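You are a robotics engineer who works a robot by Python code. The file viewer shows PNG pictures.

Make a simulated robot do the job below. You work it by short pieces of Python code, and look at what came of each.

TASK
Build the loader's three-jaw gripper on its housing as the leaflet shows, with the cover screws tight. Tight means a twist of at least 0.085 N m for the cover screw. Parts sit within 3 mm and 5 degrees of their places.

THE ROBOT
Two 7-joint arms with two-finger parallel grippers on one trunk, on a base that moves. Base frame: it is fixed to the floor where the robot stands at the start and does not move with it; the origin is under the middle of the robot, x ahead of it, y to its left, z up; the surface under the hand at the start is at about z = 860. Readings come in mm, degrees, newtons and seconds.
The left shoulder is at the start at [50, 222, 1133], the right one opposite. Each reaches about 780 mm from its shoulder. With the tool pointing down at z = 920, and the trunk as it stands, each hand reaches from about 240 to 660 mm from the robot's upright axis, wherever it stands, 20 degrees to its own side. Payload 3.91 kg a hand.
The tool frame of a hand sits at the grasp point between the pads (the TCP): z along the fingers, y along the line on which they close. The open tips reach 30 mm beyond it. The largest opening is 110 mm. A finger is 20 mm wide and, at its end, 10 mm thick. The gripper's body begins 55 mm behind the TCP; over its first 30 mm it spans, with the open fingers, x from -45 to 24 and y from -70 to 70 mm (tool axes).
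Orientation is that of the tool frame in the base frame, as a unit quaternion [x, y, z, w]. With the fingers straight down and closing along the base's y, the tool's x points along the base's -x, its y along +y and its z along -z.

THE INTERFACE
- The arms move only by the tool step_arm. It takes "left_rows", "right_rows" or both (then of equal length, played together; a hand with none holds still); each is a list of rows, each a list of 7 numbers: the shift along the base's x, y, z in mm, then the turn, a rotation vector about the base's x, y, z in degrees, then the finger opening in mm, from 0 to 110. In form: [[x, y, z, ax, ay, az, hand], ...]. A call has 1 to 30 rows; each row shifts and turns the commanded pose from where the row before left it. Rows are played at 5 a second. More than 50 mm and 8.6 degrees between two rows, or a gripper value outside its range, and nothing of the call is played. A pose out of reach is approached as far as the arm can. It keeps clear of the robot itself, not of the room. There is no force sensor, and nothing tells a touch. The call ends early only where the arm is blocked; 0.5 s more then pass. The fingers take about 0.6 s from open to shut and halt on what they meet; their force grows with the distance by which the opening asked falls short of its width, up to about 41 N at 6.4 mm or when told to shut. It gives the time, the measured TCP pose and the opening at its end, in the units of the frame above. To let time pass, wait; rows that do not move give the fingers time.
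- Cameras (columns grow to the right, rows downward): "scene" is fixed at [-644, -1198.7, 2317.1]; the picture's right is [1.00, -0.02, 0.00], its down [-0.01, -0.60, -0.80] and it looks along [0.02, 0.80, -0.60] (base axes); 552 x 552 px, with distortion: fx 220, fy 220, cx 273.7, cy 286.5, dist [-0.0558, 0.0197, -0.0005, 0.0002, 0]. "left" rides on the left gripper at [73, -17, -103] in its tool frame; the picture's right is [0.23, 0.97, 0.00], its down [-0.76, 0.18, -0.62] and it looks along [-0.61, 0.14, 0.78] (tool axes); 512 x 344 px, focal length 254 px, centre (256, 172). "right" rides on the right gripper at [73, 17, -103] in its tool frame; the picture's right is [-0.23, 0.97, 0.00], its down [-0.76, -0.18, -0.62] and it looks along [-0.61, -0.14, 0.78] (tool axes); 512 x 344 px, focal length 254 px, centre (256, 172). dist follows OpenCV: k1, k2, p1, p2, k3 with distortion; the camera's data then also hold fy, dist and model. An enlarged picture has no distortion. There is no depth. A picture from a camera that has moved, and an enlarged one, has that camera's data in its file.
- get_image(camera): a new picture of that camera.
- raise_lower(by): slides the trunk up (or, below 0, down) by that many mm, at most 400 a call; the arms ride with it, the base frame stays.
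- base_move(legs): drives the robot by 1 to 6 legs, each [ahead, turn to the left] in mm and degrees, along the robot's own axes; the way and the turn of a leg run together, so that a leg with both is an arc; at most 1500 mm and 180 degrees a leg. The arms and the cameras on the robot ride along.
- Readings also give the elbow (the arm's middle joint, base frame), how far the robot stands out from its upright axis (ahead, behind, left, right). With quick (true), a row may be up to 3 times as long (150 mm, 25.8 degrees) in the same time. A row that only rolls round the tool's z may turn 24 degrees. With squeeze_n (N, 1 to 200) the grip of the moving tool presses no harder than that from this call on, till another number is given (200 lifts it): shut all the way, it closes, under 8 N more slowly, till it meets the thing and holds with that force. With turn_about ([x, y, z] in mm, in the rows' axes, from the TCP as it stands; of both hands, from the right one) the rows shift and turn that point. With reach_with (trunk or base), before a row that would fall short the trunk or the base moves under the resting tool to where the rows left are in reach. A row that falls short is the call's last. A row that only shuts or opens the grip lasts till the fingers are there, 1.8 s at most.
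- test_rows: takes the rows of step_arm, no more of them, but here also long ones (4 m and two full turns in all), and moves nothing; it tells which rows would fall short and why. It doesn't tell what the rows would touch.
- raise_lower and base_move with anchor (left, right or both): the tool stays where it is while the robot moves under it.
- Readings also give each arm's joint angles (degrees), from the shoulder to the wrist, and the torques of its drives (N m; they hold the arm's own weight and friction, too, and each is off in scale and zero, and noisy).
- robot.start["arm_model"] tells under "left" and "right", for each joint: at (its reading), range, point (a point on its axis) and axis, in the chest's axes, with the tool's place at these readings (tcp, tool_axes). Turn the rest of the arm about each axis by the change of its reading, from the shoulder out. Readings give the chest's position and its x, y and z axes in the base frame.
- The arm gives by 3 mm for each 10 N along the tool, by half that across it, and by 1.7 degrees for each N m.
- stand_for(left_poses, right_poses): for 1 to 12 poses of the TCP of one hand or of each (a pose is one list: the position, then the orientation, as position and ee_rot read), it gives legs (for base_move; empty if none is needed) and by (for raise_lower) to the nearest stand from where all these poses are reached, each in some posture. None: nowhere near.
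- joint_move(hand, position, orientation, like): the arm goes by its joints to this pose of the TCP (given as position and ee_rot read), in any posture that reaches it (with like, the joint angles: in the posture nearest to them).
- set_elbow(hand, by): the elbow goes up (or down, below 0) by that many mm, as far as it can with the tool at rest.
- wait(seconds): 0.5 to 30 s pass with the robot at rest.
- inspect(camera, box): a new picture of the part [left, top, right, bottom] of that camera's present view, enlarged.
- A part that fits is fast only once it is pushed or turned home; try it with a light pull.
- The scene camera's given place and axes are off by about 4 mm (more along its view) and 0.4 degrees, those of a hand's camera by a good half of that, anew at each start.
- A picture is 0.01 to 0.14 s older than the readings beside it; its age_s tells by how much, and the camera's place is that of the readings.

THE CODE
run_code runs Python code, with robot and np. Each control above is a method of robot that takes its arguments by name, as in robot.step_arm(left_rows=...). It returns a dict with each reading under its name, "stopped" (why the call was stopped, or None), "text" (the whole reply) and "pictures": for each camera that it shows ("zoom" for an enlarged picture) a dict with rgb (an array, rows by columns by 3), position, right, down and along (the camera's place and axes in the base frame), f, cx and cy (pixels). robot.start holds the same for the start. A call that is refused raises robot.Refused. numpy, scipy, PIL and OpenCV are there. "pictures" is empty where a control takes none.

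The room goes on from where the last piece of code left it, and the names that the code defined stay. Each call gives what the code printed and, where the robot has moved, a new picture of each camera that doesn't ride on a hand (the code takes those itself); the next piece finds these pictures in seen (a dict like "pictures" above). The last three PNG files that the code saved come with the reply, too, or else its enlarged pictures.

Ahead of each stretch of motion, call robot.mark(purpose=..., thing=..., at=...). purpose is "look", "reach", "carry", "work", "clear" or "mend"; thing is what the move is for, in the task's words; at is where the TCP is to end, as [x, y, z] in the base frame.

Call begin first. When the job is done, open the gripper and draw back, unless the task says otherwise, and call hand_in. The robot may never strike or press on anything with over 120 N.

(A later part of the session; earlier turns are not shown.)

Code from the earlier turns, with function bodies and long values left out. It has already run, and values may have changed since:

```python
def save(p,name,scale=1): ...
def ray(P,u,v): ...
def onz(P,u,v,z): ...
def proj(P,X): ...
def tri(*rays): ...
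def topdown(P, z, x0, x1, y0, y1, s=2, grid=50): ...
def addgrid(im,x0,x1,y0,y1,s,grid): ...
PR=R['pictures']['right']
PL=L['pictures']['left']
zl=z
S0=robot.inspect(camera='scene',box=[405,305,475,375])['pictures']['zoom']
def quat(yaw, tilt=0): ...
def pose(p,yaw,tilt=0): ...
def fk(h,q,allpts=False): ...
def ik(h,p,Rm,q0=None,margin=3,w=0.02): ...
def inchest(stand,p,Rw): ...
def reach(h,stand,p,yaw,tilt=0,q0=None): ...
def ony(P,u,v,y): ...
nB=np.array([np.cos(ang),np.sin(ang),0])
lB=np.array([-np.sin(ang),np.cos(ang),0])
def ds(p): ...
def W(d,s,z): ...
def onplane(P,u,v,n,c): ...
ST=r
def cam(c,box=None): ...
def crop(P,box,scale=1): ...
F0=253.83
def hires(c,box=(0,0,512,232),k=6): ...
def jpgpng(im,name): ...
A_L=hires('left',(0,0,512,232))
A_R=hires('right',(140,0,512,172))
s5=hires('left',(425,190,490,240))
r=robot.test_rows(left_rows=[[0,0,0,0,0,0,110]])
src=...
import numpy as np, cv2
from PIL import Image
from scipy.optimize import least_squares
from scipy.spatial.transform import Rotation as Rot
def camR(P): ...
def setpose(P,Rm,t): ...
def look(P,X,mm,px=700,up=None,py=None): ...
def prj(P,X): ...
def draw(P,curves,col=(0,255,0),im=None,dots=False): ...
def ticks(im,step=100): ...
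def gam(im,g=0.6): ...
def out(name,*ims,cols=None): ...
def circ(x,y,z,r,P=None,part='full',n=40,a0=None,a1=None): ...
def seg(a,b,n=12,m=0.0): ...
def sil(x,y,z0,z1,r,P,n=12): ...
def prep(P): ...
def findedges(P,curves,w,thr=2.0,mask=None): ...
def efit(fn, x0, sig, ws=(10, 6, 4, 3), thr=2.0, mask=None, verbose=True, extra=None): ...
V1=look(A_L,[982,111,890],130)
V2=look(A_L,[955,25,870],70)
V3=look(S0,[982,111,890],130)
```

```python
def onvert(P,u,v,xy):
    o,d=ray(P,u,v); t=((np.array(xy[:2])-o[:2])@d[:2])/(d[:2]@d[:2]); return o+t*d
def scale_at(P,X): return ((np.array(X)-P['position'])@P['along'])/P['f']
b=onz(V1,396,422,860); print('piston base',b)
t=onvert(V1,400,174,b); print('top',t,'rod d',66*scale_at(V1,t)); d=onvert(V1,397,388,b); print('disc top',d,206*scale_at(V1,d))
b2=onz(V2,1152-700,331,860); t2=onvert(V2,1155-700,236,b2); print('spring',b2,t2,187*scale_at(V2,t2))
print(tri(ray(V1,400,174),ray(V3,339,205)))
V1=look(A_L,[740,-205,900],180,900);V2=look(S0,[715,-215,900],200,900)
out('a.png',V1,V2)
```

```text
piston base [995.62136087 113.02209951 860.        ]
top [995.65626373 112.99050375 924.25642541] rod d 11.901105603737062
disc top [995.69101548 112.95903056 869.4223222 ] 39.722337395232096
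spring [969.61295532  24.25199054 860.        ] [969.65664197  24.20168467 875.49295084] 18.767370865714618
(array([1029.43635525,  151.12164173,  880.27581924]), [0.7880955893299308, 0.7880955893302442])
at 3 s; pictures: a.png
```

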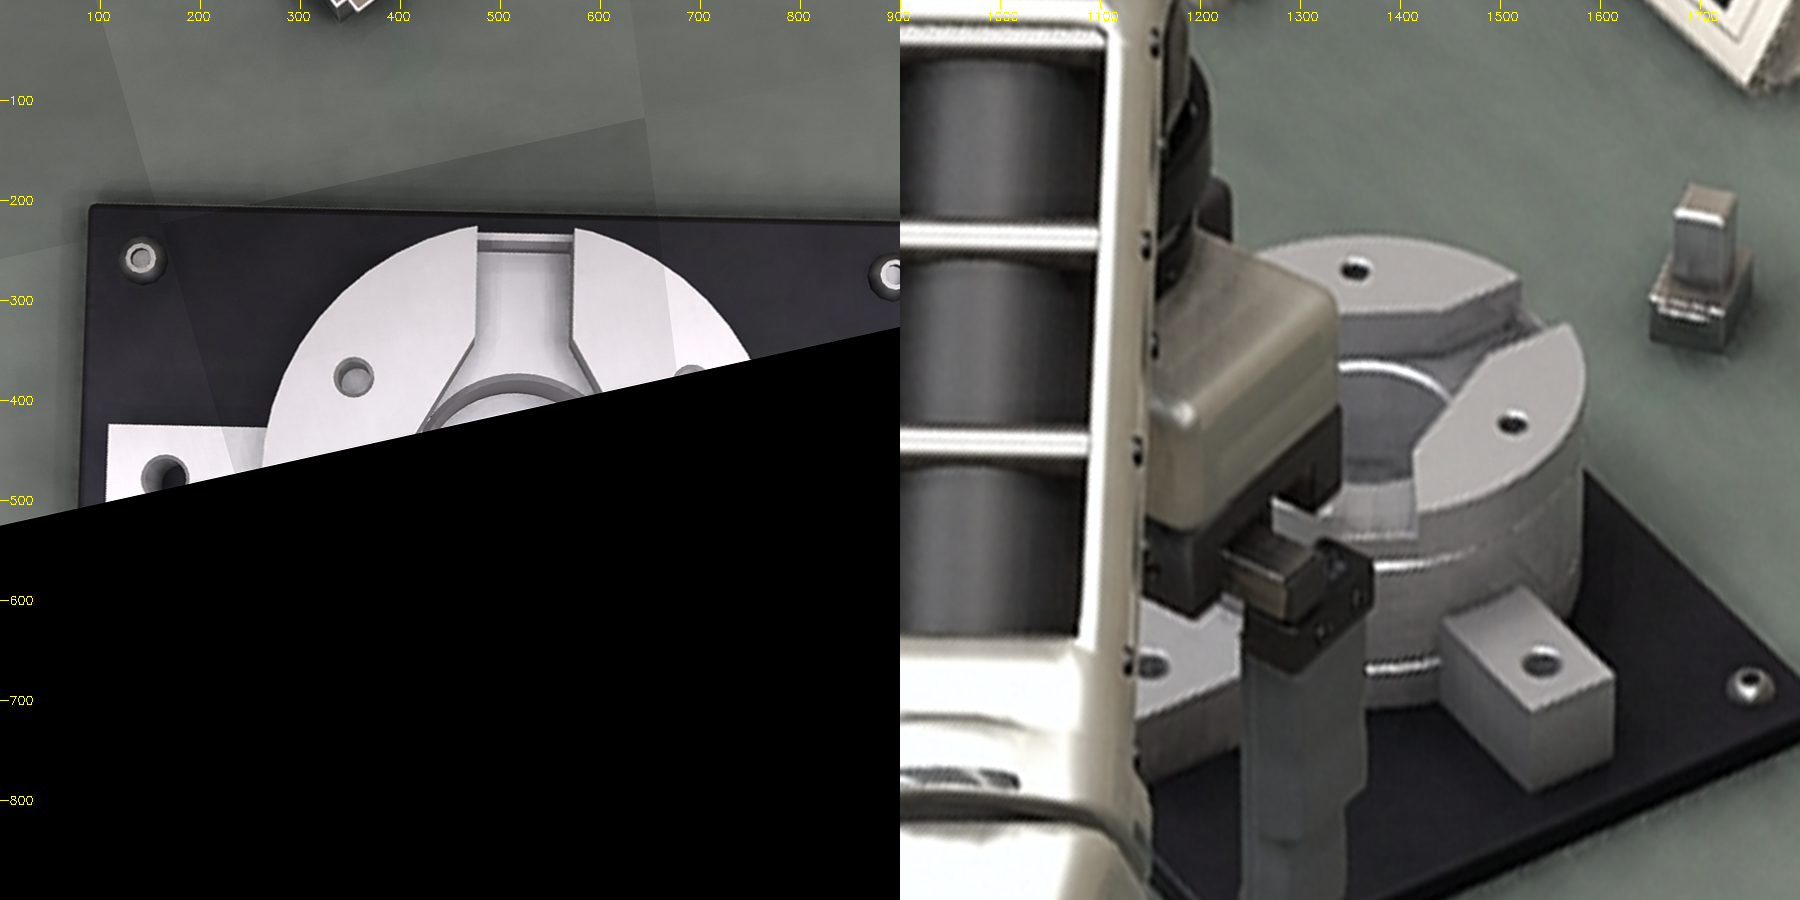

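```python
print(tri(ray(V1,353,377),ray(V2,1356-900,268)), onz(V1,353,377,922), onz(V1,525,230,922),onz(V1,141,257,871),onz(V1,893,273,871))
MOUNT={}
for h,sg in(('left',-1),('right',1)):
    M=np.array([[-sg*0.2272,0.9738,0],[-0.7622,-sg*0.1779,-0.6223],[-0.6061,-sg*0.1412,0.7828]]).T; u,_,vt=np.linalg.svd(M)
    MOUNT[h]=(u@vt,np.array([73.3,sg*17.,-102.7]))
def camfrom(h,p,Rt,P=None):
    Rm=Rt.as_matrix(); Q=dict(P) if P else dict(f=F0,cx=256,cy=172)
    return setpose(Q,Rm@MOUNT[h][0],np.array(p)+Rm@MOUNT[h][1])
CMD={'left':[np.array([789.3,-207.7,1188.8]),quat(-21.05),110.],'right':[np.array([703.8,-551.5,1103.0]),quat(-21.03),110.]}
STAND=(410.2,-76.5,-21.03,1133)
LAST=ST
def chaikin(pts,rad):
    # round the corners of a polyline; pts rows: [x,y,z,s]
    o=[pts[0]]
    for i in range(1,len(pts)-1):
        a,b,c=pts[i-1],pts[i],pts[i+1]
        la=np.linalg.norm((b-a)[:3])+1e-9; lc=np.linalg.norm((c-b)[:3])+1e-9
        p0=b+(a-b)*min(.5,rad/la); p2=b+(c-b)*min(.5,rad/lc)
        for t in np.linspace(0,1,12): o.append((1-t)**2*p0+2*t*(1-t)*b+t*t*p2)
    o.append(pts[-1]); return np.array(o)
def plan(h,wps,v=40,w=7.5,rad=40,n=None,ease=True):
    p,Rr,g=CMD[h]; Ps=[p];Rs=[Rr];Gs=[g]
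    for wp in wps:
        Ps.append(np.array(wp[0],float) if wp[0] is not None else Ps[-1]); Rs.append(wp[1] if len(wp)>1 and wp[1] is not None else Rs[-1]); Gs.append(wp[2] if len(wp)>2 and wp[2] is not None else Gs[-1])
    c=chaikin(np.c_[np.array(Ps),np.arange(len(Ps))],rad)
    t=np.linspace(0,len(c)-1,len(c)*20); c=np.stack([np.interp(t,np.arange(len(c)),c[:,k]) for k in range(4)],1)
    def Rat(s):
        i=min(int(s),len(Rs)-2); return Rot.from_rotvec((Rs[i+1]*Rs[i].inv()).as_rotvec()*(s-i))*Rs[i]
    angs=np.r_[0,np.cumsum([np.degrees((Rs[i+1]*Rs[i].inv()).magnitude()) for i in range(len(Rs)-1)])]
    cost=np.r_[0,np.cumsum(np.maximum(np.linalg.norm(np.diff(c[:,:3],axis=0),axis=1)/v,np.diff(np.interp(c[:,3],np.arange(len(Rs)),angs))/w)+1e-9)]
    T=cost[-1]; nmin=int(np.ceil(T+(1.0 if ease and T>1 else 0)-1e-6)); nmin=max(nmin,1)
    if n is None: return nmin
    wt=np.ones(n)
    if ease and n>2: wt[0]=wt[-1]=.5
    tt=np.cumsum(wt)/wt.sum()*T
    rows=[];pp=p;Rp=Rr
    for x in tt:
        q=np.array([np.interp(x,cost,c[:,k]) for k in range(4)]); Rq=Rat(q[3])
        rows.append([float(a) for a in np.r_[q[:3]-pp,np.degrees((Rq*Rp.inv()).as_rotvec()),np.clip(np.interp(q[3],np.arange(len(Gs)),Gs),0,110)]]); pp=q[:3];Rp=Rq
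    return rows
LOG=[]
def rep(r,hs=('left','right')):
    for h in hs:
        Rm=Rot.from_quat(r[h+'_ee_rot'])
        print(h,'pos',r[h+'_position'],'err',(np.array(r[h+'_position'])-CMD[h][0]).round(1).tolist(),'rot err',np.degrees((Rm*CMD[h][1].inv()).as_rotvec()).round(2).tolist(),'grip',r[h+'_gripper_width'],'\n   q',r[h+'_joint angles'],'tau',r[h+'_joint torques'],'elbow',r[h+'_elbow'])
    print('t',r['t'],'chest',r['chest position'],'stopped',r['stopped'])
def play(rows,quiet=False,**kw):
    global LAST
    n=len(next(iter(rows.values())))
    for i in range(0,n,30):
        r=robot.step_arm(**{h+'_rows':rw[i:i+30] for h,rw in rows.items()},**kw); LAST=r
        for h,rw in rows.items():
            for x in rw[i:i+30]:
                CMD[h]=[CMD[h][0]+x[:3],Rot.from_rotvec(np.radians(x[3:6]))*CMD[h][1],x[6]]
        LOG.append(({h:(CMD[h][0].copy(),CMD[h][1],CMD[h][2]) for h in CMD},{k:v for k,v in r.items() if k!='pictures'}))
        if r['stopped']:
            print('STOPPED',r['text']); raise RuntimeError('stopped')
    if not quiet: rep(r,tuple(rows))
    return r
def go(left=None,right=None,v=40,w=7.5,rad=40,test=False,n=None,quiet=False,**kw):
    d={h:x for h,x in(('left',left),('right',right)) if x}
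    n=max([plan(h,x,v,w,rad) for h,x in d.items()]+[n or 1])
    rows={h:plan(h,x,v,w,rad,n) for h,x in d.items()}
    if test or n>3:
        t=robot.test_rows(**{h+'_rows':rw[:30] for h,rw in rows.items()})['text']
        if test: print(n,'rows:',t); return rows
        if 'every row is in reach' not in t: print(t); raise RuntimeError('reach')
    return play(rows,quiet=quiet,**kw)
def grip(h,g,**kw): return play({h:[[0,0,0,0,0,0,float(g)]]},**kw)
HC=np.array([712,-213,920.])
ims=[]
for p,yaw,tilt in [([603,-364,1060],20,0),([610,-370,1040],35,10),([600,-380,1030],30,20)]:
    C=camfrom('right',p,quat(yaw,tilt),PR)
    im=draw(C,[circ(*HC,50),circ(712,-213,868,50),circ(603,-364,870,20)]); ims.append(im)
    print(reach('right',STAND,p,yaw,tilt))
out('a.png',*ims)
```

```text
(array([ 757.21828693, -189.74974567,  912.56722293]), [2.959112022571218, 2.95911202257096]) [ 758.0008524  -192.16286435  922.        ] [ 772.92015804 -232.53145294  922.        ] [ 804.38028009 -157.60455887  871.        ] [ 744.30234937 -308.68286386  871.        ]
(array([  99.36376303,   58.97435262,  -71.02069057,  134.84902916,
        -66.88309539,  105.18118383, -141.21103591]), np.float64(0.005139059339409387))
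(array([  94.27184488,   67.92702518,  -69.83303611,  139.03447096,
        -73.33994885,   94.75430701, -162.64403364]), np.float64(0.006653608706637869))
(array([ 105.63303713,   79.9023633 ,  -84.4929643 ,  141.        ,
        -74.30938188,   81.80245744, -168.36652451]), np.float64(16.595867007622868))
at 3 s; pictures: a.png
```

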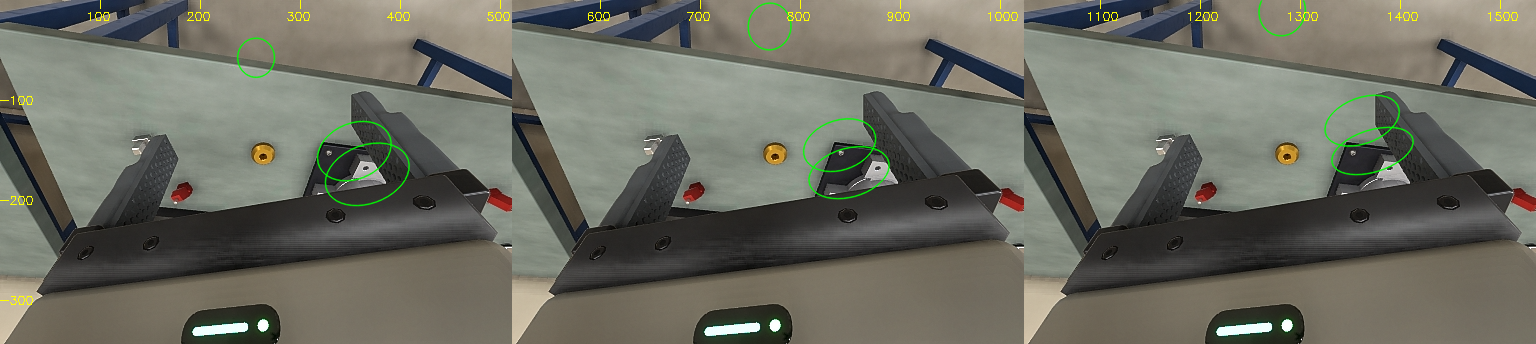

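```python
def gripmask(h,w,k=1):
    C=setpose(dict(f=F0*k,cx=256*k,cy=172*k),*MOUNT[h]); m=np.zeros((344*k,512*k),np.uint8)
    line=[(0,243),(75,229),(445,172),(512,180)] if h=='right' else [(0,190),(62,182),(428,236),(512,250)]
    cv2.fillPoly(m,[np.int32(np.array(line+[(512,344),(0,344)])*k)],1)
    for s in(-1,1):
        for z0,z1,t,xx in[(8,31,10.5,10.5),(-55,9,19,11)]:
            pts=[[x,s*y,z] for x in(-xx,xx) for y in(w/2-.5,w/2+t) for z in(z0,z1)]
            cv2.fillConvexPoly(m,cv2.convexHull(np.int32(prj(C,pts))),1)
    return m
def visible(h,p,Rt,w,X,margin=4):
    m=cv2.dilate(gripmask(h,w),np.ones((2*margin+1,)*2,np.uint8)); uv=prj(camfrom(h,p,Rt),X).round().astype(int)
    ins=(uv[:,0]>margin)&(uv[:,0]<512-margin)&(uv[:,1]>margin)&(uv[:,1]<344-margin)
    o=np.zeros(len(uv),bool); o[ins]=m[uv[ins,1],uv[ins,0]]==0; return o
HC=np.array([726.5,-214,920.])
X=np.vstack([circ(*HC,52,n=16),circ(HC[0],HC[1],975,15,n=8),circ(HC[0],HC[1],880,60,n=8)])
res=[]
for x in(600,630,660,690):
  for y in(-370,-400,-430):
    for z in(1000,1030,1060):
      for yaw in(20,35,50,65):
        for tilt in(10,20,30):
            vv=visible('right',[x,y,z],quat(yaw,tilt),110,X).mean()
            if vv>.95:
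                q,e=reach('right',STAND,[x,y,z],yaw,tilt)
                if e<.5: res.append((np.linalg.norm(camfrom('right',[x,y,z],quat(yaw,tilt))['position']-HC).round(),x,y,z,yaw,tilt,round(vv,2),q.round().tolist()))
for r_ in sorted(res)[:25]: print(r_)
im=PR['rgb'].copy(); im[gripmask('right',110)>0]//=2; im2=PL['rgb'].copy(); im2[gripmask('left',110)>0]//=2; out('a.png',im,im2)
```

```text
at 3 s; pictures: a.png
```

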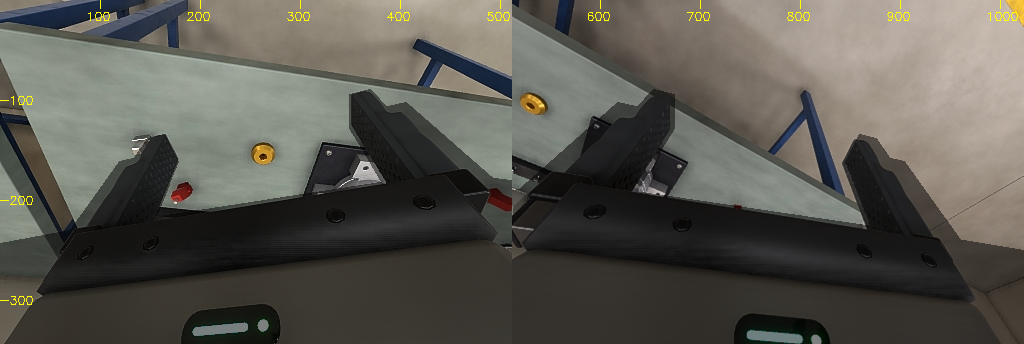

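```python
from functools import lru_cache
@lru_cache(None)
def gm(h,w,margin): return cv2.dilate(gripmask(h,w),np.ones((2*margin+1,)*2,np.uint8))
def visible(h,p,Rt,w,X,margin=4):
    m=gm(h,int(w),margin); uv=prj(camfrom(h,p,Rt),X).round().astype(int)
    ins=(uv[:,0]>margin)&(uv[:,0]<512-margin)&(uv[:,1]>margin)&(uv[:,1]<344-margin)
    o=np.zeros(len(uv),bool); o[ins]=m[uv[ins,1],uv[ins,0]]==0; return o
def lean(yaw,ld,la):
    # tool down at this yaw, then fingers leaned by la toward heading ld
    a=np.radians(ld); return Rot.from_rotvec(np.radians(la)*np.array([np.sin(a),-np.cos(a),0]))*quat(yaw)
def reachR(h,p,Rt,q0=None,stand=None):
    pc,Rc=inchest(stand or STAND,p,Rt); return ik(h,pc,Rc,q0)
print(lean(0,90,20).as_matrix()[:,2])
res=[]
for x in(620,650,680,710):
  for y in(-360,-390,-420):
    for z in(1000,1030,1060):
      hd=np.degrees(np.arctan2(HC[1]-y,HC[0]-x))
      for yaw in(-20,0,20,35):
        for la in(15,25,35):
          for dl in(-20,0,20):
            Rt=lean(yaw,hd+dl,la)
            vv=visible('right',[x,y,z],Rt,110,X).mean()
            if vv>.92: res.append((np.linalg.norm(camfrom('right',[x,y,z],Rt)['position']-HC).round(),x,y,z,yaw,round(hd+dl),la,round(vv,2)))
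print(len(res)); k=0
for r_ in sorted(res):
    q,e=reachR('right',r_[1:4],lean(*r_[4:7]))
    if e<.5: print([float(a) for a in r_],q.round().tolist()); k+=1
    if k>25: break
```

```text
[ 2.09426937e-17  3.42020143e-01 -9.39692621e-01]
112
[296.0, 710.0, -360.0, 1030.0, 20.0, 84.0, 35.0, 0.94] [80.0, 59.0, -67.0, 111.0, -62.0, 83.0, -168.0]
[305.0, 650.0, -360.0, 1000.0, 20.0, 82.0, 35.0, 0.97] [71.0, 71.0, -64.0, 125.0, -63.0, 78.0, -169.0]
[309.0, 680.0, -360.0, 1030.0, 20.0, 92.0, 35.0, 0.97] [81.0, 62.0, -69.0, 114.0, -58.0, 86.0, -167.0]
[311.0, 680.0, -360.0, 1030.0, 35.0, 92.0, 25.0, 0.94] [61.0, 48.0, -39.0, 116.0, -75.0, 107.0, -169.0]
[314.0, 710.0, -360.0, 1060.0, -20.0, 104.0, 35.0, 1.0] [89.0, 52.0, -73.0, 101.0, -54.0, 95.0, -125.0]
[316.0, 650.0, -360.0, 1030.0, 20.0, 62.0, 35.0, 0.94] [86.0, 77.0, -74.0, 132.0, -65.0, 69.0, -167.0]
[316.0, 710.0, -360.0, 1060.0, 20.0, 84.0, 35.0, 0.94] [83.0, 57.0, -65.0, 109.0, -60.0, 87.0, -165.0]
[318.0, 680.0, -360.0, 1060.0, 0.0, 72.0, 35.0, 0.97] [87.0, 67.0, -69.0, 121.0, -60.0, 78.0, -146.0]
[319.0, 650.0, -360.0, 1030.0, 35.0, 62.0, 25.0, 0.94] [55.0, 60.0, -33.0, 132.0, -78.0, 97.0, -169.0]
[319.0, 710.0, -360.0, 1060.0, 0.0, 104.0, 35.0, 0.97] [86.0, 51.0, -70.0, 101.0, -55.0, 96.0, -144.0]
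[319.0, 710.0, -360.0, 1060.0, 35.0, 84.0, 25.0, 0.94] [66.0, 43.0, -38.0, 111.0, -77.0, 110.0, -169.0]
[321.0, 620.0, -360.0, 1000.0, 20.0, 74.0, 35.0, 1.0] [53.0, 78.0, -45.0, 133.0, -66.0, 75.0, -169.0]
[321.0, 650.0, -360.0, 1030.0, 20.0, 82.0, 35.0, 1.0] [83.0, 71.0, -71.0, 124.0, -58.0, 79.0, -168.0]
[321.0, 680.0, -360.0, 1060.0, -20.0, 92.0, 35.0, 1.0] [89.0, 61.0, -72.0, 112.0, -54.0, 87.0, -125.0]
[322.0, 650.0, -360.0, 1030.0, 35.0, 82.0, 25.0, 0.94] [59.0, 57.0, -37.0, 126.0, -73.0, 101.0, -169.0]
[322.0, 680.0, -360.0, 1060.0, 20.0, 72.0, 35.0, 1.0] [85.0, 67.0, -67.0, 121.0, -61.0, 79.0, -165.0]
[323.0, 650.0, -360.0, 1030.0, 35.0, 82.0, 35.0, 1.0] [40.0, 43.0, -13.0, 124.0, -75.0, 112.0, -169.0]
[323.0, 710.0, -360.0, 1060.0, 20.0, 104.0, 35.0, 1.0] [84.0, 51.0, -66.0, 101.0, -56.0, 98.0, -163.0]
[323.0, 710.0, -360.0, 1060.0, 35.0, 104.0, 25.0, 1.0] [73.0, 43.0, -48.0, 104.0, -70.0, 111.0, -169.0]
[324.0, 680.0, -360.0, 1060.0, 35.0, 72.0, 35.0, 1.0] [49.0, 42.0, -17.0, 121.0, -78.0, 109.0, -169.0]
[325.0, 680.0, -360.0, 1060.0, 0.0, 92.0, 35.0, 1.0] [86.0, 61.0, -69.0, 112.0, -55.0, 88.0, -145.0]
[326.0, 680.0, -360.0, 1060.0, 20.0, 92.0, 25.0, 0.94] [88.0, 57.0, -68.0, 115.0, -62.0, 94.0, -158.0]
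[326.0, 680.0, -360.0, 1060.0, 35.0, 72.0, 25.0, 0.97] [69.0, 54.0, -43.0, 121.0, -73.0, 99.0, -169.0]
[329.0, 650.0, -360.0, 1060.0, 0.0, 62.0, 35.0, 0.97] [90.0, 76.0, -71.0, 130.0, -62.0, 73.0, -145.0]
[329.0, 650.0, -360.0, 1060.0, 35.0, 42.0, 35.0, 1.0] [43.0, 57.0, -13.0, 138.0, -83.0, 96.0, -169.0]
[329.0, 680.0, -360.0, 1060.0, 20.0, 92.0, 35.0, 1.0] [84.0, 60.0, -66.0, 112.0, -55.0, 89.0, -164.0]
at 3 s; pictures: none, as the robot has not moved
```

```python
robot.mark(purpose='reach',thing='piston',at=[995.6,113,936])
go(left=[([985,95,1050],quat(-21),50),([995.6,113,985],None,40)])
B1=hires('left',(150,0,400,232)); print({k:v for k,v in B1.items() if k not in('rgb',)})
print(camfrom('left',*CMD['left'][:2]))
out('a.png',cv2.resize(B1['rgb'][::-1,::-1],None,fx=.8,fy=.8,interpolation=cv2.INTER_AREA))
```

```text
left pos [998.1, 112.5, 982.5] err [2.5, -0.5, -2.5] rot err [0.15, 0.2, 0.02] grip 40.1 
   q [100.8, 61.6, -98.3, 83.6, -85.1, 92.1, -158.2] tau [13.5, -0.82, 6.43, -0.62, -0.07, -0.13, -0.07] elbow [774.7, 294.5, 1163.1]
t 5.8 chest [409.1, -76.9, 1134.2] stopped None
{'position': array([ 923. ,  122.5, 1085.6]), 'right': array([0.1354, 0.9908, 0.0026]), 'down': array([ 0.7771, -0.1078,  0.6201]), 'along': array([ 0.6146, -0.0818, -0.7845]), 'f': 1522.98, 'cx': np.float64(636.0), 'cy': np.float64(1032.0), 'age_s': 0.031, 'cam': 'left'}
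{'f': 253.83, 'cx': 256, 'cy': 172, 'right': array([ 1.36912905e-01,  9.90583084e-01, -1.01282899e-04]), 'down': array([ 0.77539511, -0.10710719,  0.62232666]), 'along': array([ 0.61645542, -0.08528309, -0.78275764]), 'position': array([ 921.0762996 ,  123.39750345, 1087.7       ])}
at 6 s; pictures: scene, a.png
```

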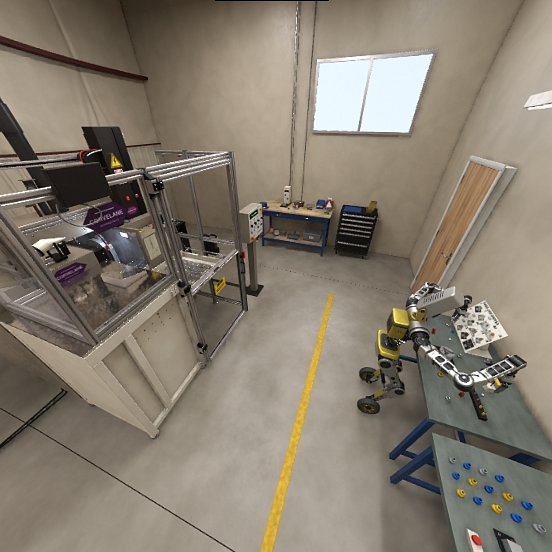

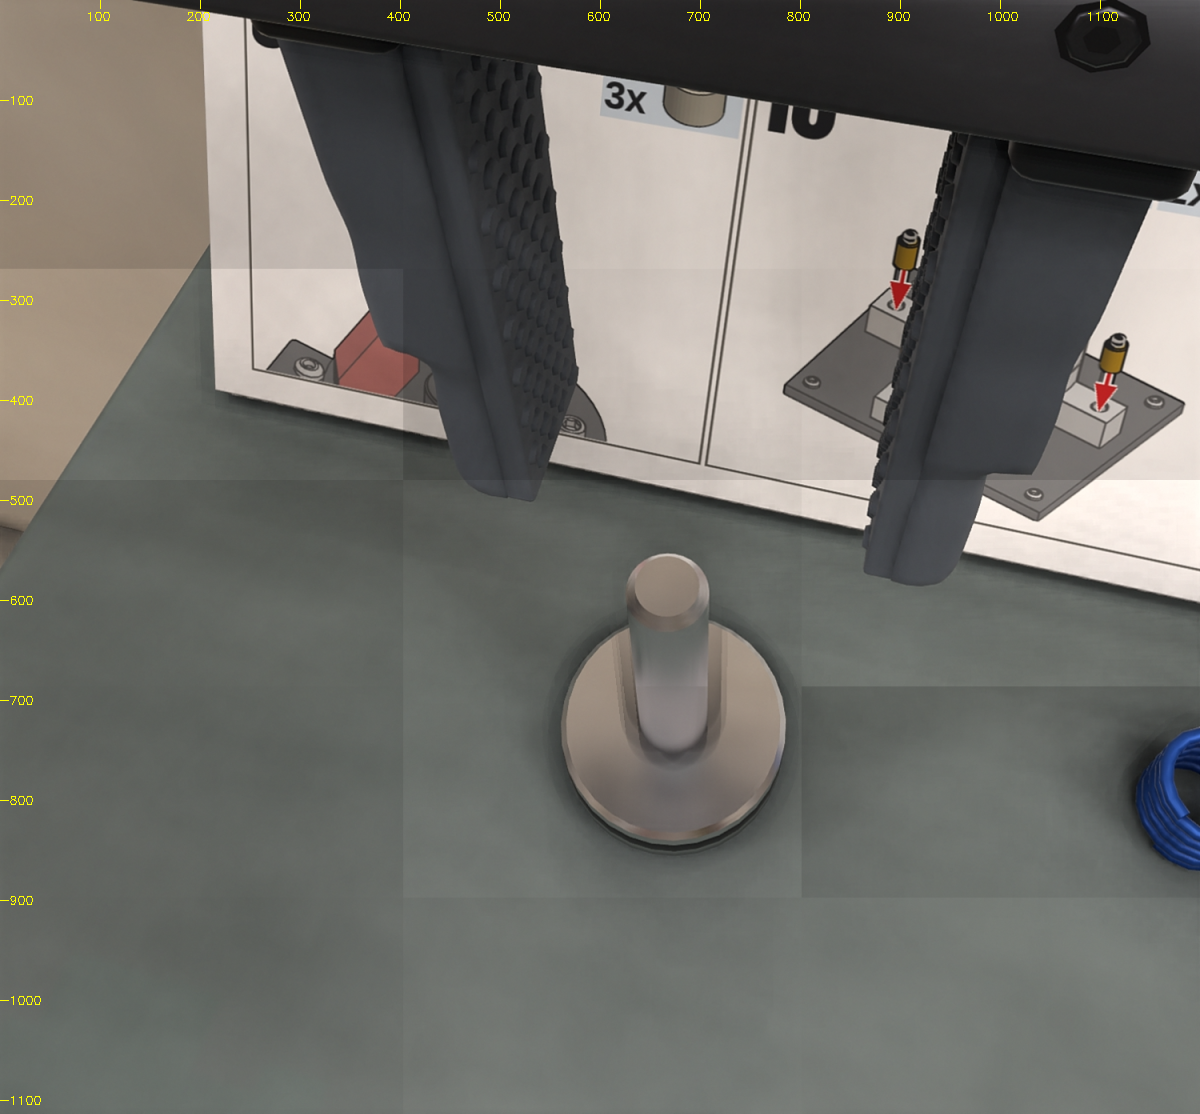

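```python
def intool(P,h): return setpose(P,*MOUNT[h])
TA=intool(A_L,'left');TB=intool(B1,'left')
VV=[look(T,[0,s*w/2,25],40,450,up=np.array([0,0,-1.])) for T,w in((TA,110),(TB,40)) for s in(1,-1)]
ims=[]
for V,(w,s) in zip(VV,[(110,1),(110,-1),(40,1),(40,-1)]):
    y=s*w/2; ims.append(draw(V,[np.array([[10,y,0],[10,y,30],[-10,y,30],[-10,y,0]])],im=gam(V['rgb'])))
out('a.png',*ims,cols=2)
```

```text
at 6 s; pictures: a.png
```

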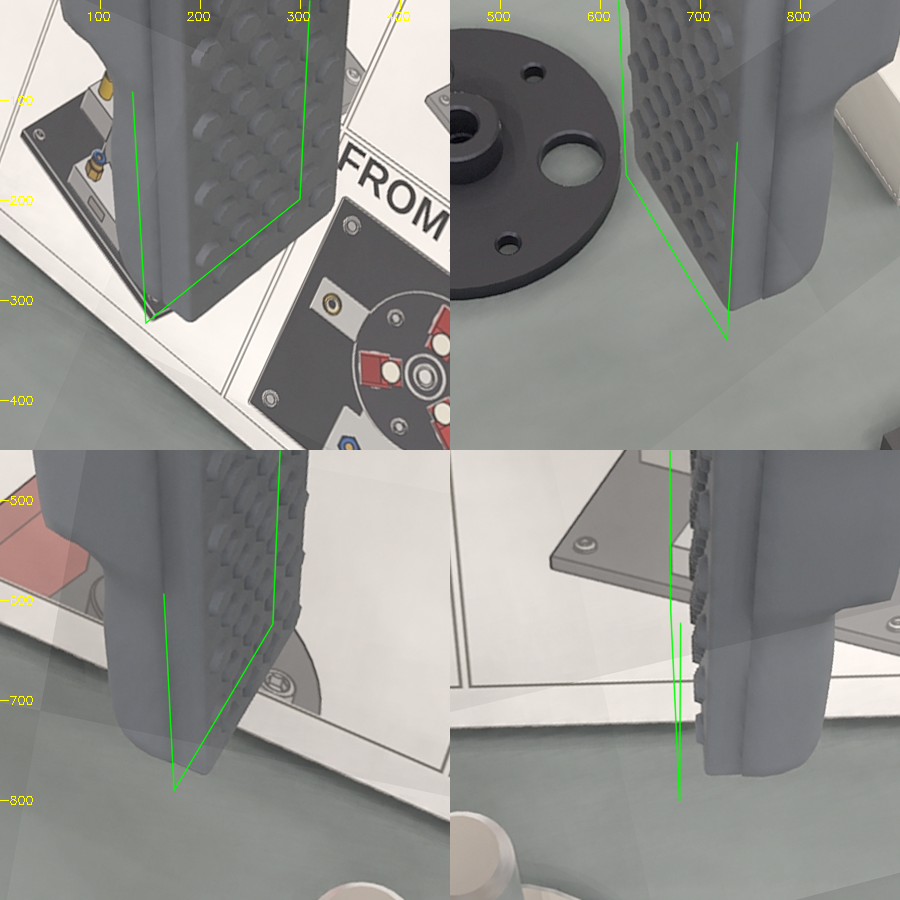

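```python
MOUNT0={h:(MOUNT[h][0].copy(),MOUNT[h][1].copy()) for h in MOUNT}
def fingercal(h,obs):
    # obs: (V in nominal tool frame, w, side, near(+1)/far(-1), u, v)
    R0,t0=MOUNT0[h]
    def res(x):
        dR=Rot.from_rotvec(np.radians(x[3:6])).as_matrix(); o=[]
        for V,w,s,nf,u,v in obs:
            Q=setpose(V,dR@camR(V),t0+x[:3])
            o+=list((prj(Q,[nf*x[6],s*(w/2+x[7]),30])-[u,v])/3.)
        return np.r_[o,x[:3]/2,x[3:6]/.2,(x[6]-10)/1,x[7]/1]
    s=least_squares(res,[0,0,0,0,0,0,10,0]); print(s.x.round(2),np.sqrt(np.diag(np.linalg.inv(s.jac.T@s.jac))).round(2),(s.fun[:-8]*3).round(1))
    return s.x
FOBS={'left':[(VV[0],110.1,1,1,191,322),(VV[0],110.1,1,-1,336,207),(VV[1],110.1,-1,1,280,312),(VV[1],110.1,-1,-1,185,163),(VV[2],40.1,1,1,205,326),(VV[2],40.1,1,-1,298,180),(VV[3],40.1,-1,1,255,326)]}
xc=fingercal('left',FOBS['left'])
```

```text
[ 3.22  1.66 -2.75  0.01  0.01 -0.2   9.43  0.41] [0.63 0.54 0.8  0.17 0.19 0.13 0.13 0.25] [-1.   1.5 -4.6  1.8 -0.5  0.9  2.2 -0.8  3.7  1.   0.6 -5.7 -1.7 -0.6]
at 6 s; pictures: none, as the robot has not moved
```

```python
CAL={'left':xc[:6].copy(),'right':np.zeros(6)}
def setcal(h,x):
    CAL[h]=np.array(x[:6]); MOUNT[h]=(Rot.from_rotvec(np.radians(x[3:6])).as_matrix()@MOUNT0[h][0],MOUNT0[h][1]+x[:3])
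setcal('left',xc)
def toolof(P):
    h=P['cam']; Rt=camR(P)@MOUNT0[h][0].T; return P['position']-Rt@MOUNT0[h][1],Rt
def fix(P):
    p,Rt=toolof(P); h=P['cam']; Q=setpose(P,Rt@MOUNT[h][0],p+Rt@MOUNT[h][1]); Q['tp']=p;Q['tR']=Rt; return Q
a=fix(A_L);b=fix(B1)
Va=look(a,[995,113,890],100,700);Vb=look(b,[995,113,895],80,700)
def piston(x,P):
    X,Y,Z,H,rr,rd,hd=x[:7]
    return [circ(X,Y,Z+H,rr-1.5)]+sil(X,Y,Z+20,Z+H-4,rr,P)+[circ(X,Y,Z+H-1.5,rr,P,'near'),circ(X,Y,Z+hd,rd-1,P,'near'),circ(X,Y,Z+hd-1,rd,P,'near')]
print(b['tp'])
x=[993,115,862,64,6,20,10]
out('a.png',draw(Va,piston(x,Va)),draw(Vb,piston(x,Vb)))
```

```text
[997.28563046 112.5399312  982.68439313]
at 6 s; pictures: a.png
```

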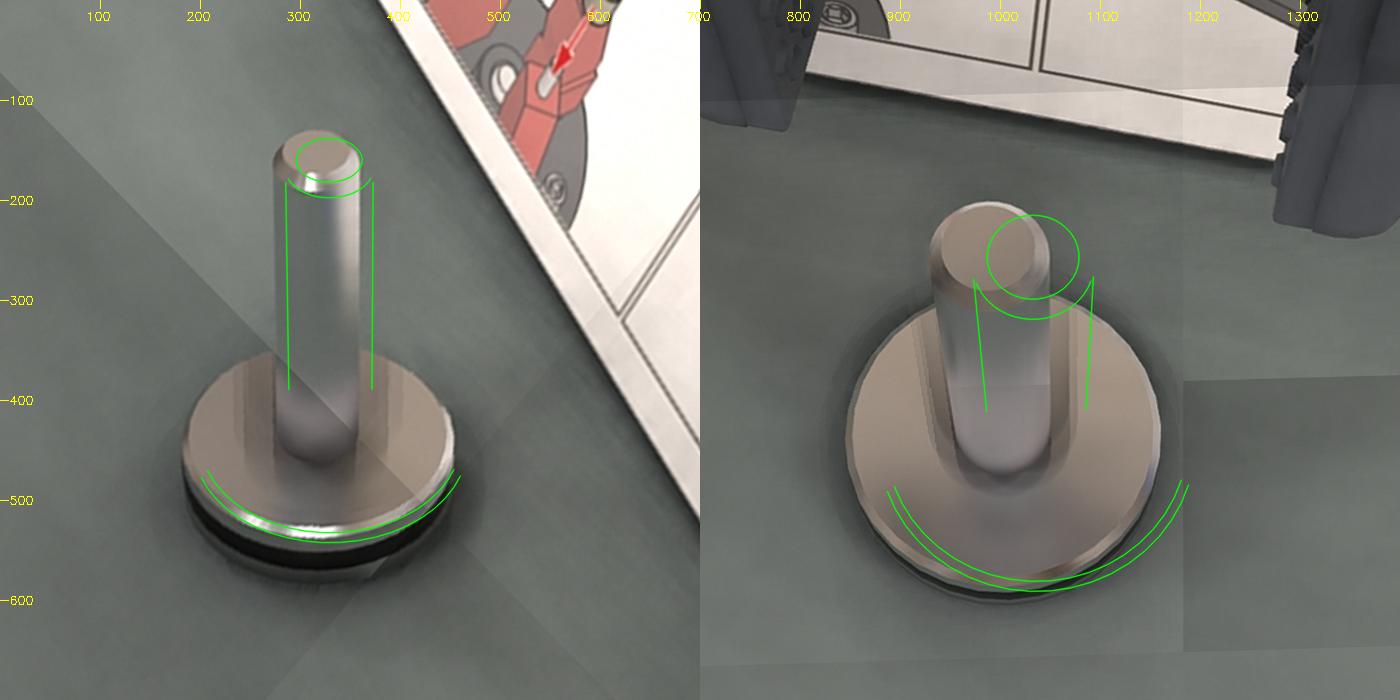

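```python
print(tri(ray(Va,318,152),ray(Vb,988-700,247)), tri(ray(Va,318,437),ray(Vb,1003-700,433)))
for V,top,dc in((Va,(318,152),(318,437)),(Vb,(288,247),(303,433))):
    d=onz(V,*dc,870); t=onvert(V,*top,d); print(d,t)
print(313*scale_at(Vb,[995,117,870]),119*scale_at(Vb,[995,117,924]),272*scale_at(Va,[995,117,870]))
def piston(x,P):
    X,Y,Z,H,rr,rd,hd=x[:7]
    return [circ(X,Y,Z+H,rr-1.3)]+sil(X,Y,Z+20,Z+H-4,rr,P)+[circ(X,Y,Z+hd-1,rd,P,a0=az(P,X,Y)+s*75,a1=az(P,X,Y)+s*135,n=12) for s in(-1,1)]+[circ(X,Y,Z,rd,P,'near')]
def az(P,X,Y): return np.degrees(np.arctan2(P['position'][1]-Y,P['position'][0]-X))
x=efit(lambda x:[(b,piston(x,b))],[995.5,118,860,64,6,20,10],[5,5,0,3,1,1,0],ws=(14,8,4,3))
out('a.png',draw(Va,piston(x,Va)),draw(Vb,piston(x,Vb)))
```

```text
(array([995.30646382, 119.26902285, 923.71295373]), [0.4748271310131771, 0.47482713101312685]) (array([994.73122062, 119.21222801, 868.11016993]), [0.3513598089362852, 0.35135980893590635])
[993.10267823 117.87274707 870.        ] [993.32913787 117.66897873 925.5782662 ]
[994.4365426  119.13142225 870.        ] [994.44450989 119.23016193 926.69041689]
39.745392139733255 11.81414028030055 39.93062343714197
fit [995.84, 119.05, 860.0, 64.01, 6.12, 19.7, 10.0] sd [0.1, 0.04, 0.0, 0.24, 0.03, 0.07, 0.0] n 102 / 108 med px 0.66
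at 6 s; pictures: a.png
```

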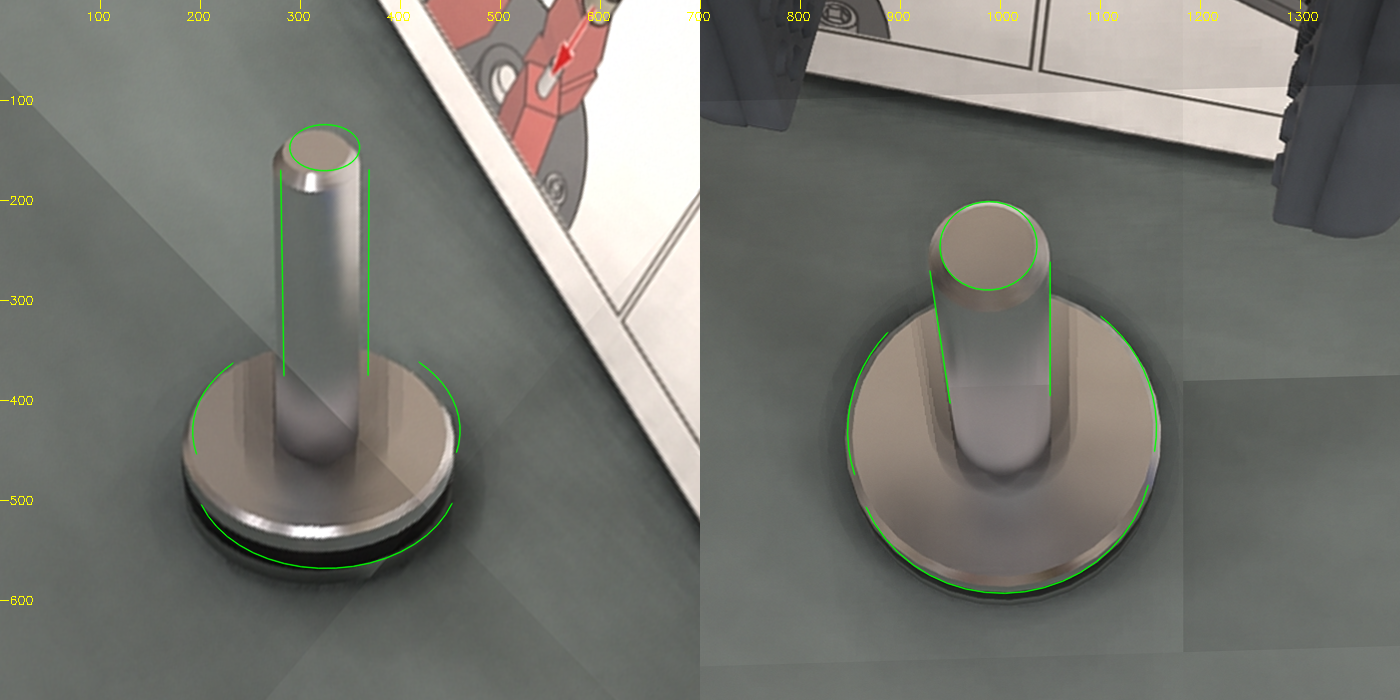

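```python
robot.mark(purpose='reach',thing='piston',at=[995,119.2,934])
p0=CMD['left'][0].copy(); d=np.array([995.1,119.2,934])-b['tp']
go(left=[(p0+[d[0],d[1],-18],None,34),(p0+d,None,28)],v=22,rad=10)
grip('left',0)
B2=fix(hires('left',(170,40,340,200))); print(B2['tp'],Rot.from_matrix(B2['tR']@CMD['left'][1].as_matrix().T).as_rotvec(degrees=True))
V=look(B2,[995,119,895],80,800); x2=efit(lambda x:[(B2,piston(x,B2)[3:])],x,[5,5,0,0,0,0,0],ws=(20,10,4,3))
out('a.png',draw(V,piston(x2,V)))
```

```text
left pos [995.7, 118.2, 934.2] err [2.3, -1.5, -2.1] rot err [0.27, 0.18, -0.09] grip 28.4 
   q [95.4, 62.9, -99.5, 84.6, -87.1, 85.9, -158.6] tau [12.85, -0.52, 6.29, -0.43, -0.09, -0.13, -0.06] elbow [769.8, 297.5, 1146.6]
t 7.2 chest [409.1, -76.9, 1134.2] stopped None
left pos [995.7, 118.1, 934.1] err [2.3, -1.6, -2.2] rot err [0.38, 0.16, -0.09] grip 11.0 
   q [95.4, 62.9, -99.5, 84.6, -87.2, 85.9, -158.6] tau [12.86, -0.47, 6.26, -0.73, -0.05, -0.18, -0.11] elbow [769.8, 297.5, 1146.6]
t 7.7 chest [409.1, -76.9, 1134.2] stopped None
[995.36260513 118.31299185 934.67038741] [ 0.26080186  0.14111034 -0.04428765]
fit [996.39, 118.06, 860.0, 64.01, 6.12, 19.7, 10.0] sd [0.08, 0.08, 0.0, 0.0, 0.0, 0.0, 0.0] n 31 / 44 med px 1.09
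at 8 s; pictures: scene, a.png
```

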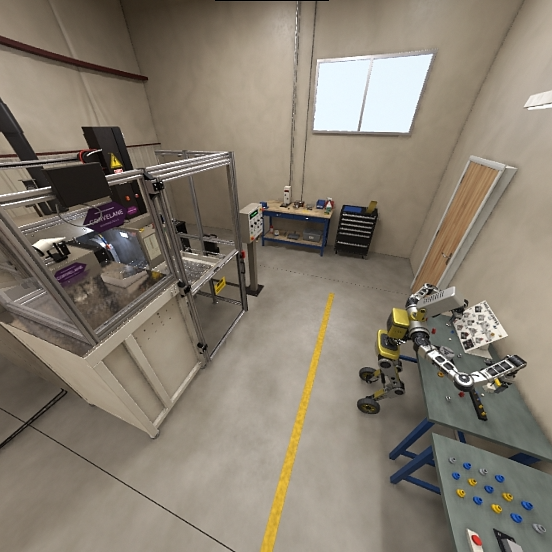

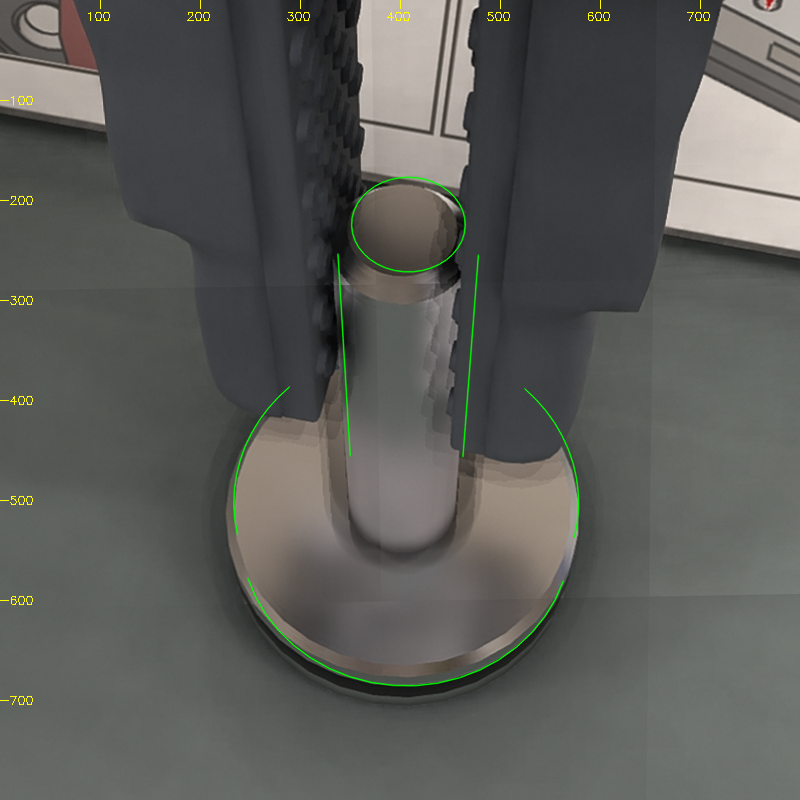

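```python
def tt(P,X): return P['tR'].T@(np.asarray(X)-P['tp'])
dc=onz(V,403,511,869.5); tp_=onvert(V,404,228,dc); print(dc,tp_,tt(B2,dc),tt(B2,tp_),354*scale_at(V,dc))
X=np.vstack([circ(*HC,52,n=24)]+[[W(735+a,53+b_,895)] for a,b_ in[(0,70),(0,-70),(-65,20),(-65,-20)]])
for off in[(0,70),(0,90),(-15,90),(-15,110)]:
    for z in(1030,1060):
        p=HC+off[0]*nB+off[1]*lB; p[2]=z
        print(off,z,visible('left',p,quat(-21),12,X).astype(int))
```

```text
[994.24222288 118.77447646 869.5       ] [994.24369771 118.78360375 926.69135699] [ 0.95512535 -0.19094383 65.174373  ] [1.18189017 0.01057497 7.98381987] 40.1705474326497
(0, 70) 1030 [1 1 1 1 1 1 1 1 1 0 0 0 0 0 1 1 1 1 1 1 1 1 1 1 1 1 0 0]
(0, 70) 1060 [1 1 1 1 1 1 1 1 1 0 0 0 0 0 1 1 1 1 1 1 1 1 1 1 1 1 0 0]
(0, 90) 1030 [1 1 1 1 1 1 1 1 1 0 0 0 0 0 1 1 1 1 1 1 1 1 1 1 1 0 0 0]
(0, 90) 1060 [1 1 1 1 1 1 1 1 1 0 0 0 0 0 1 1 1 1 1 1 1 1 1 1 1 0 0 0]
(-15, 90) 1030 [1 1 1 1 1 1 1 1 1 1 1 1 1 1 1 1 1 1 1 1 1 1 1 1 1 1 0 0]
(-15, 90) 1060 [1 1 1 1 1 1 1 1 1 1 1 0 1 1 1 1 1 1 1 1 1 1 1 1 1 1 0 0]
(-15, 110) 1030 [1 1 1 1 1 1 1 1 1 1 0 0 0 1 1 1 1 1 1 1 1 1 1 1 1 1 0 0]
(-15, 110) 1060 [1 1 1 1 1 1 1 1 1 1 0 0 0 1 1 1 1 1 1 1 1 1 1 1 1 1 0 0]
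at 8 s; pictures: none, as the robot has not moved
```

```python
CMD['left'][0]=CMD['left'][0]+[2.1,-1.2,-1.9]
robot.mark(purpose='carry',thing='piston',at=[726.5,-214,955])
p0=CMD['left'][0].copy(); p=HC-35*nB+75*lB; p[2]=1035
go(left=[(p0+[-10,0,90],None,0),(p,None,0)],rad=60)
C1=fix(hires('left',(40,0,330,172))); print(C1['tp'])
out('a.png',C1['rgb'][::-1,::-1])
```

```text
left pos [720.8, -129.0, 1035.8] err [0.4, 2.5, 0.8] rot err [-0.13, -0.09, -0.09] grip 11.0 
   q [111.3, 29.3, -91.6, 122.3, -69.7, 87.5, -87.7] tau [12.14, 0.97, 6.16, -2.59, 0.03, -0.29, -0.17] elbow [817.1, 140.6, 1229.2]
t 10.5 chest [410.4, -76.3, 1133.6] stopped None
[ 720.43320411 -129.04353175 1036.76726307]
at 11 s; pictures: scene, a.png
```

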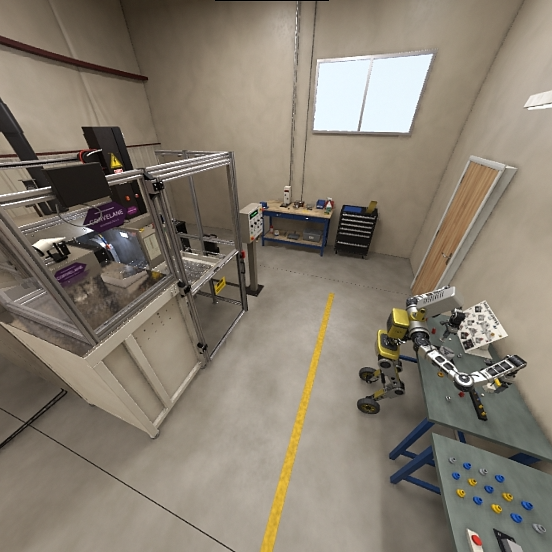

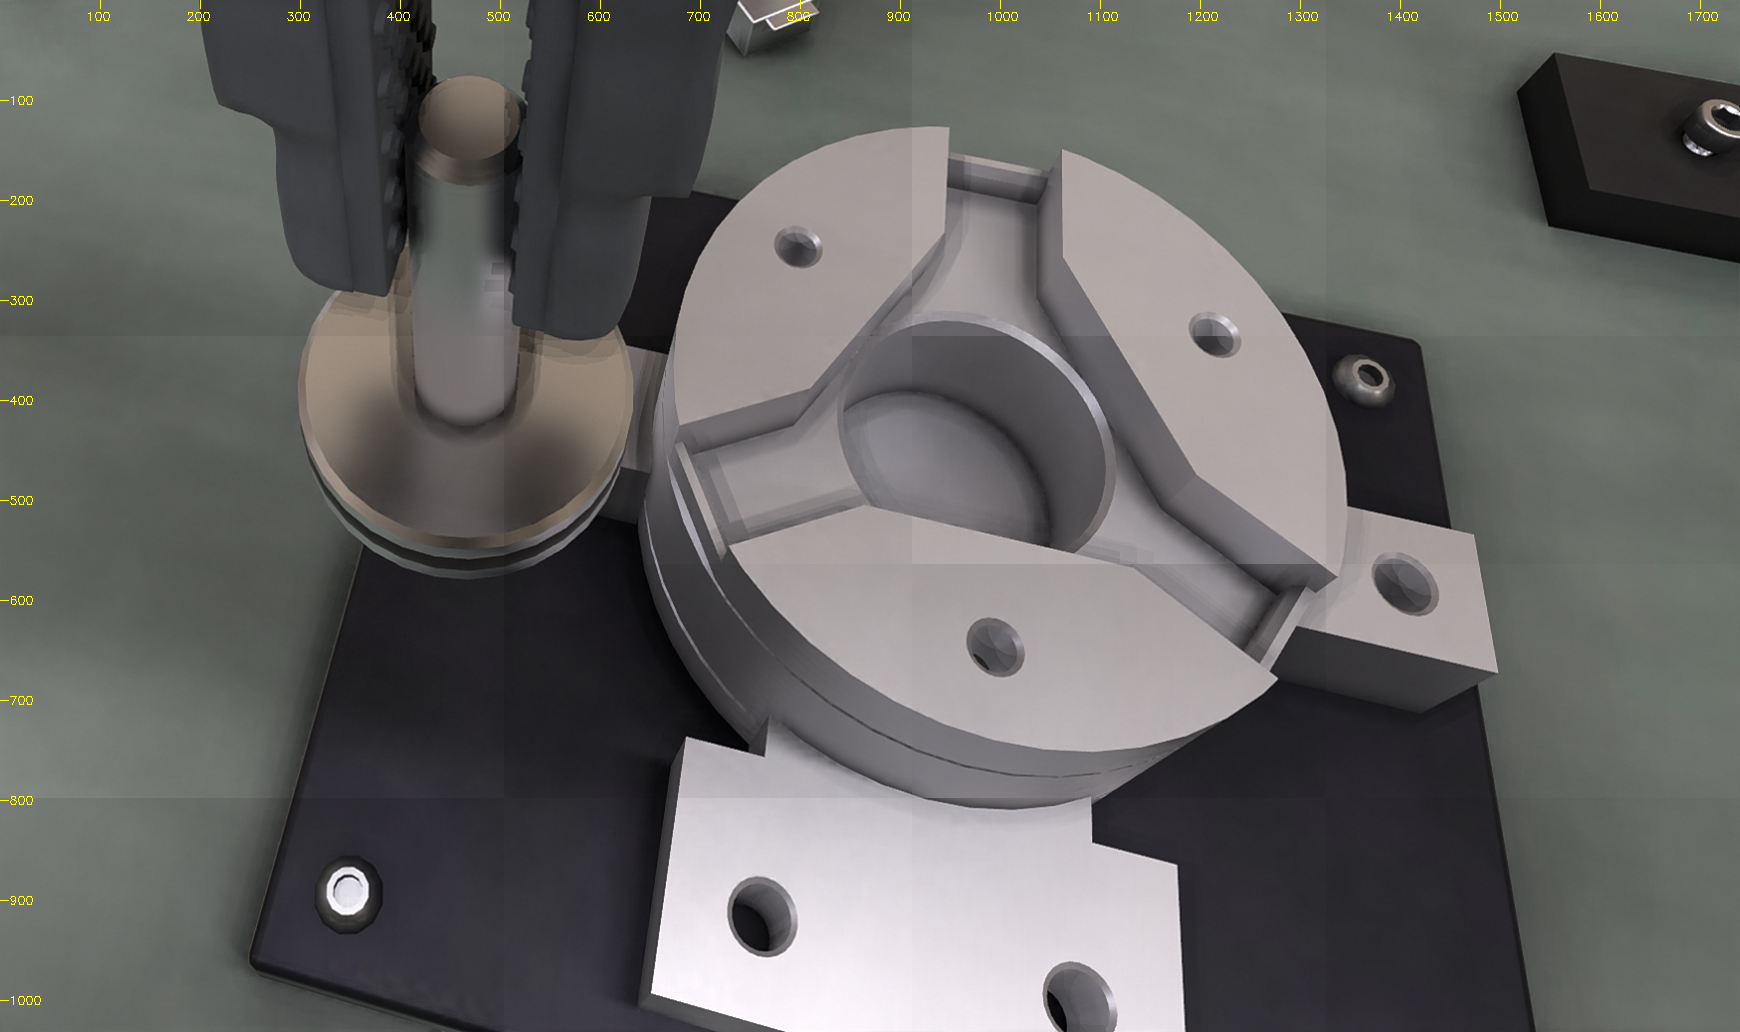

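```python
def flip(P):
    Q=dict(P); Hh,Ww=P['rgb'].shape[:2]; Q.update(rgb=np.ascontiguousarray(P['rgb'][::-1,::-1]),right=-P['right'],down=-P['down'],cx=Ww-P['cx'],cy=Hh-P['cy']); return Q
Cf=flip(C1)
a=fix(A_L); Vh=look(a,[750,-215,900],200,1200,py=700)
zl['cam']='left'; zlf=fix(zl)
out('a.png',Vh)
```

```text
at 11 s; pictures: a.png
```

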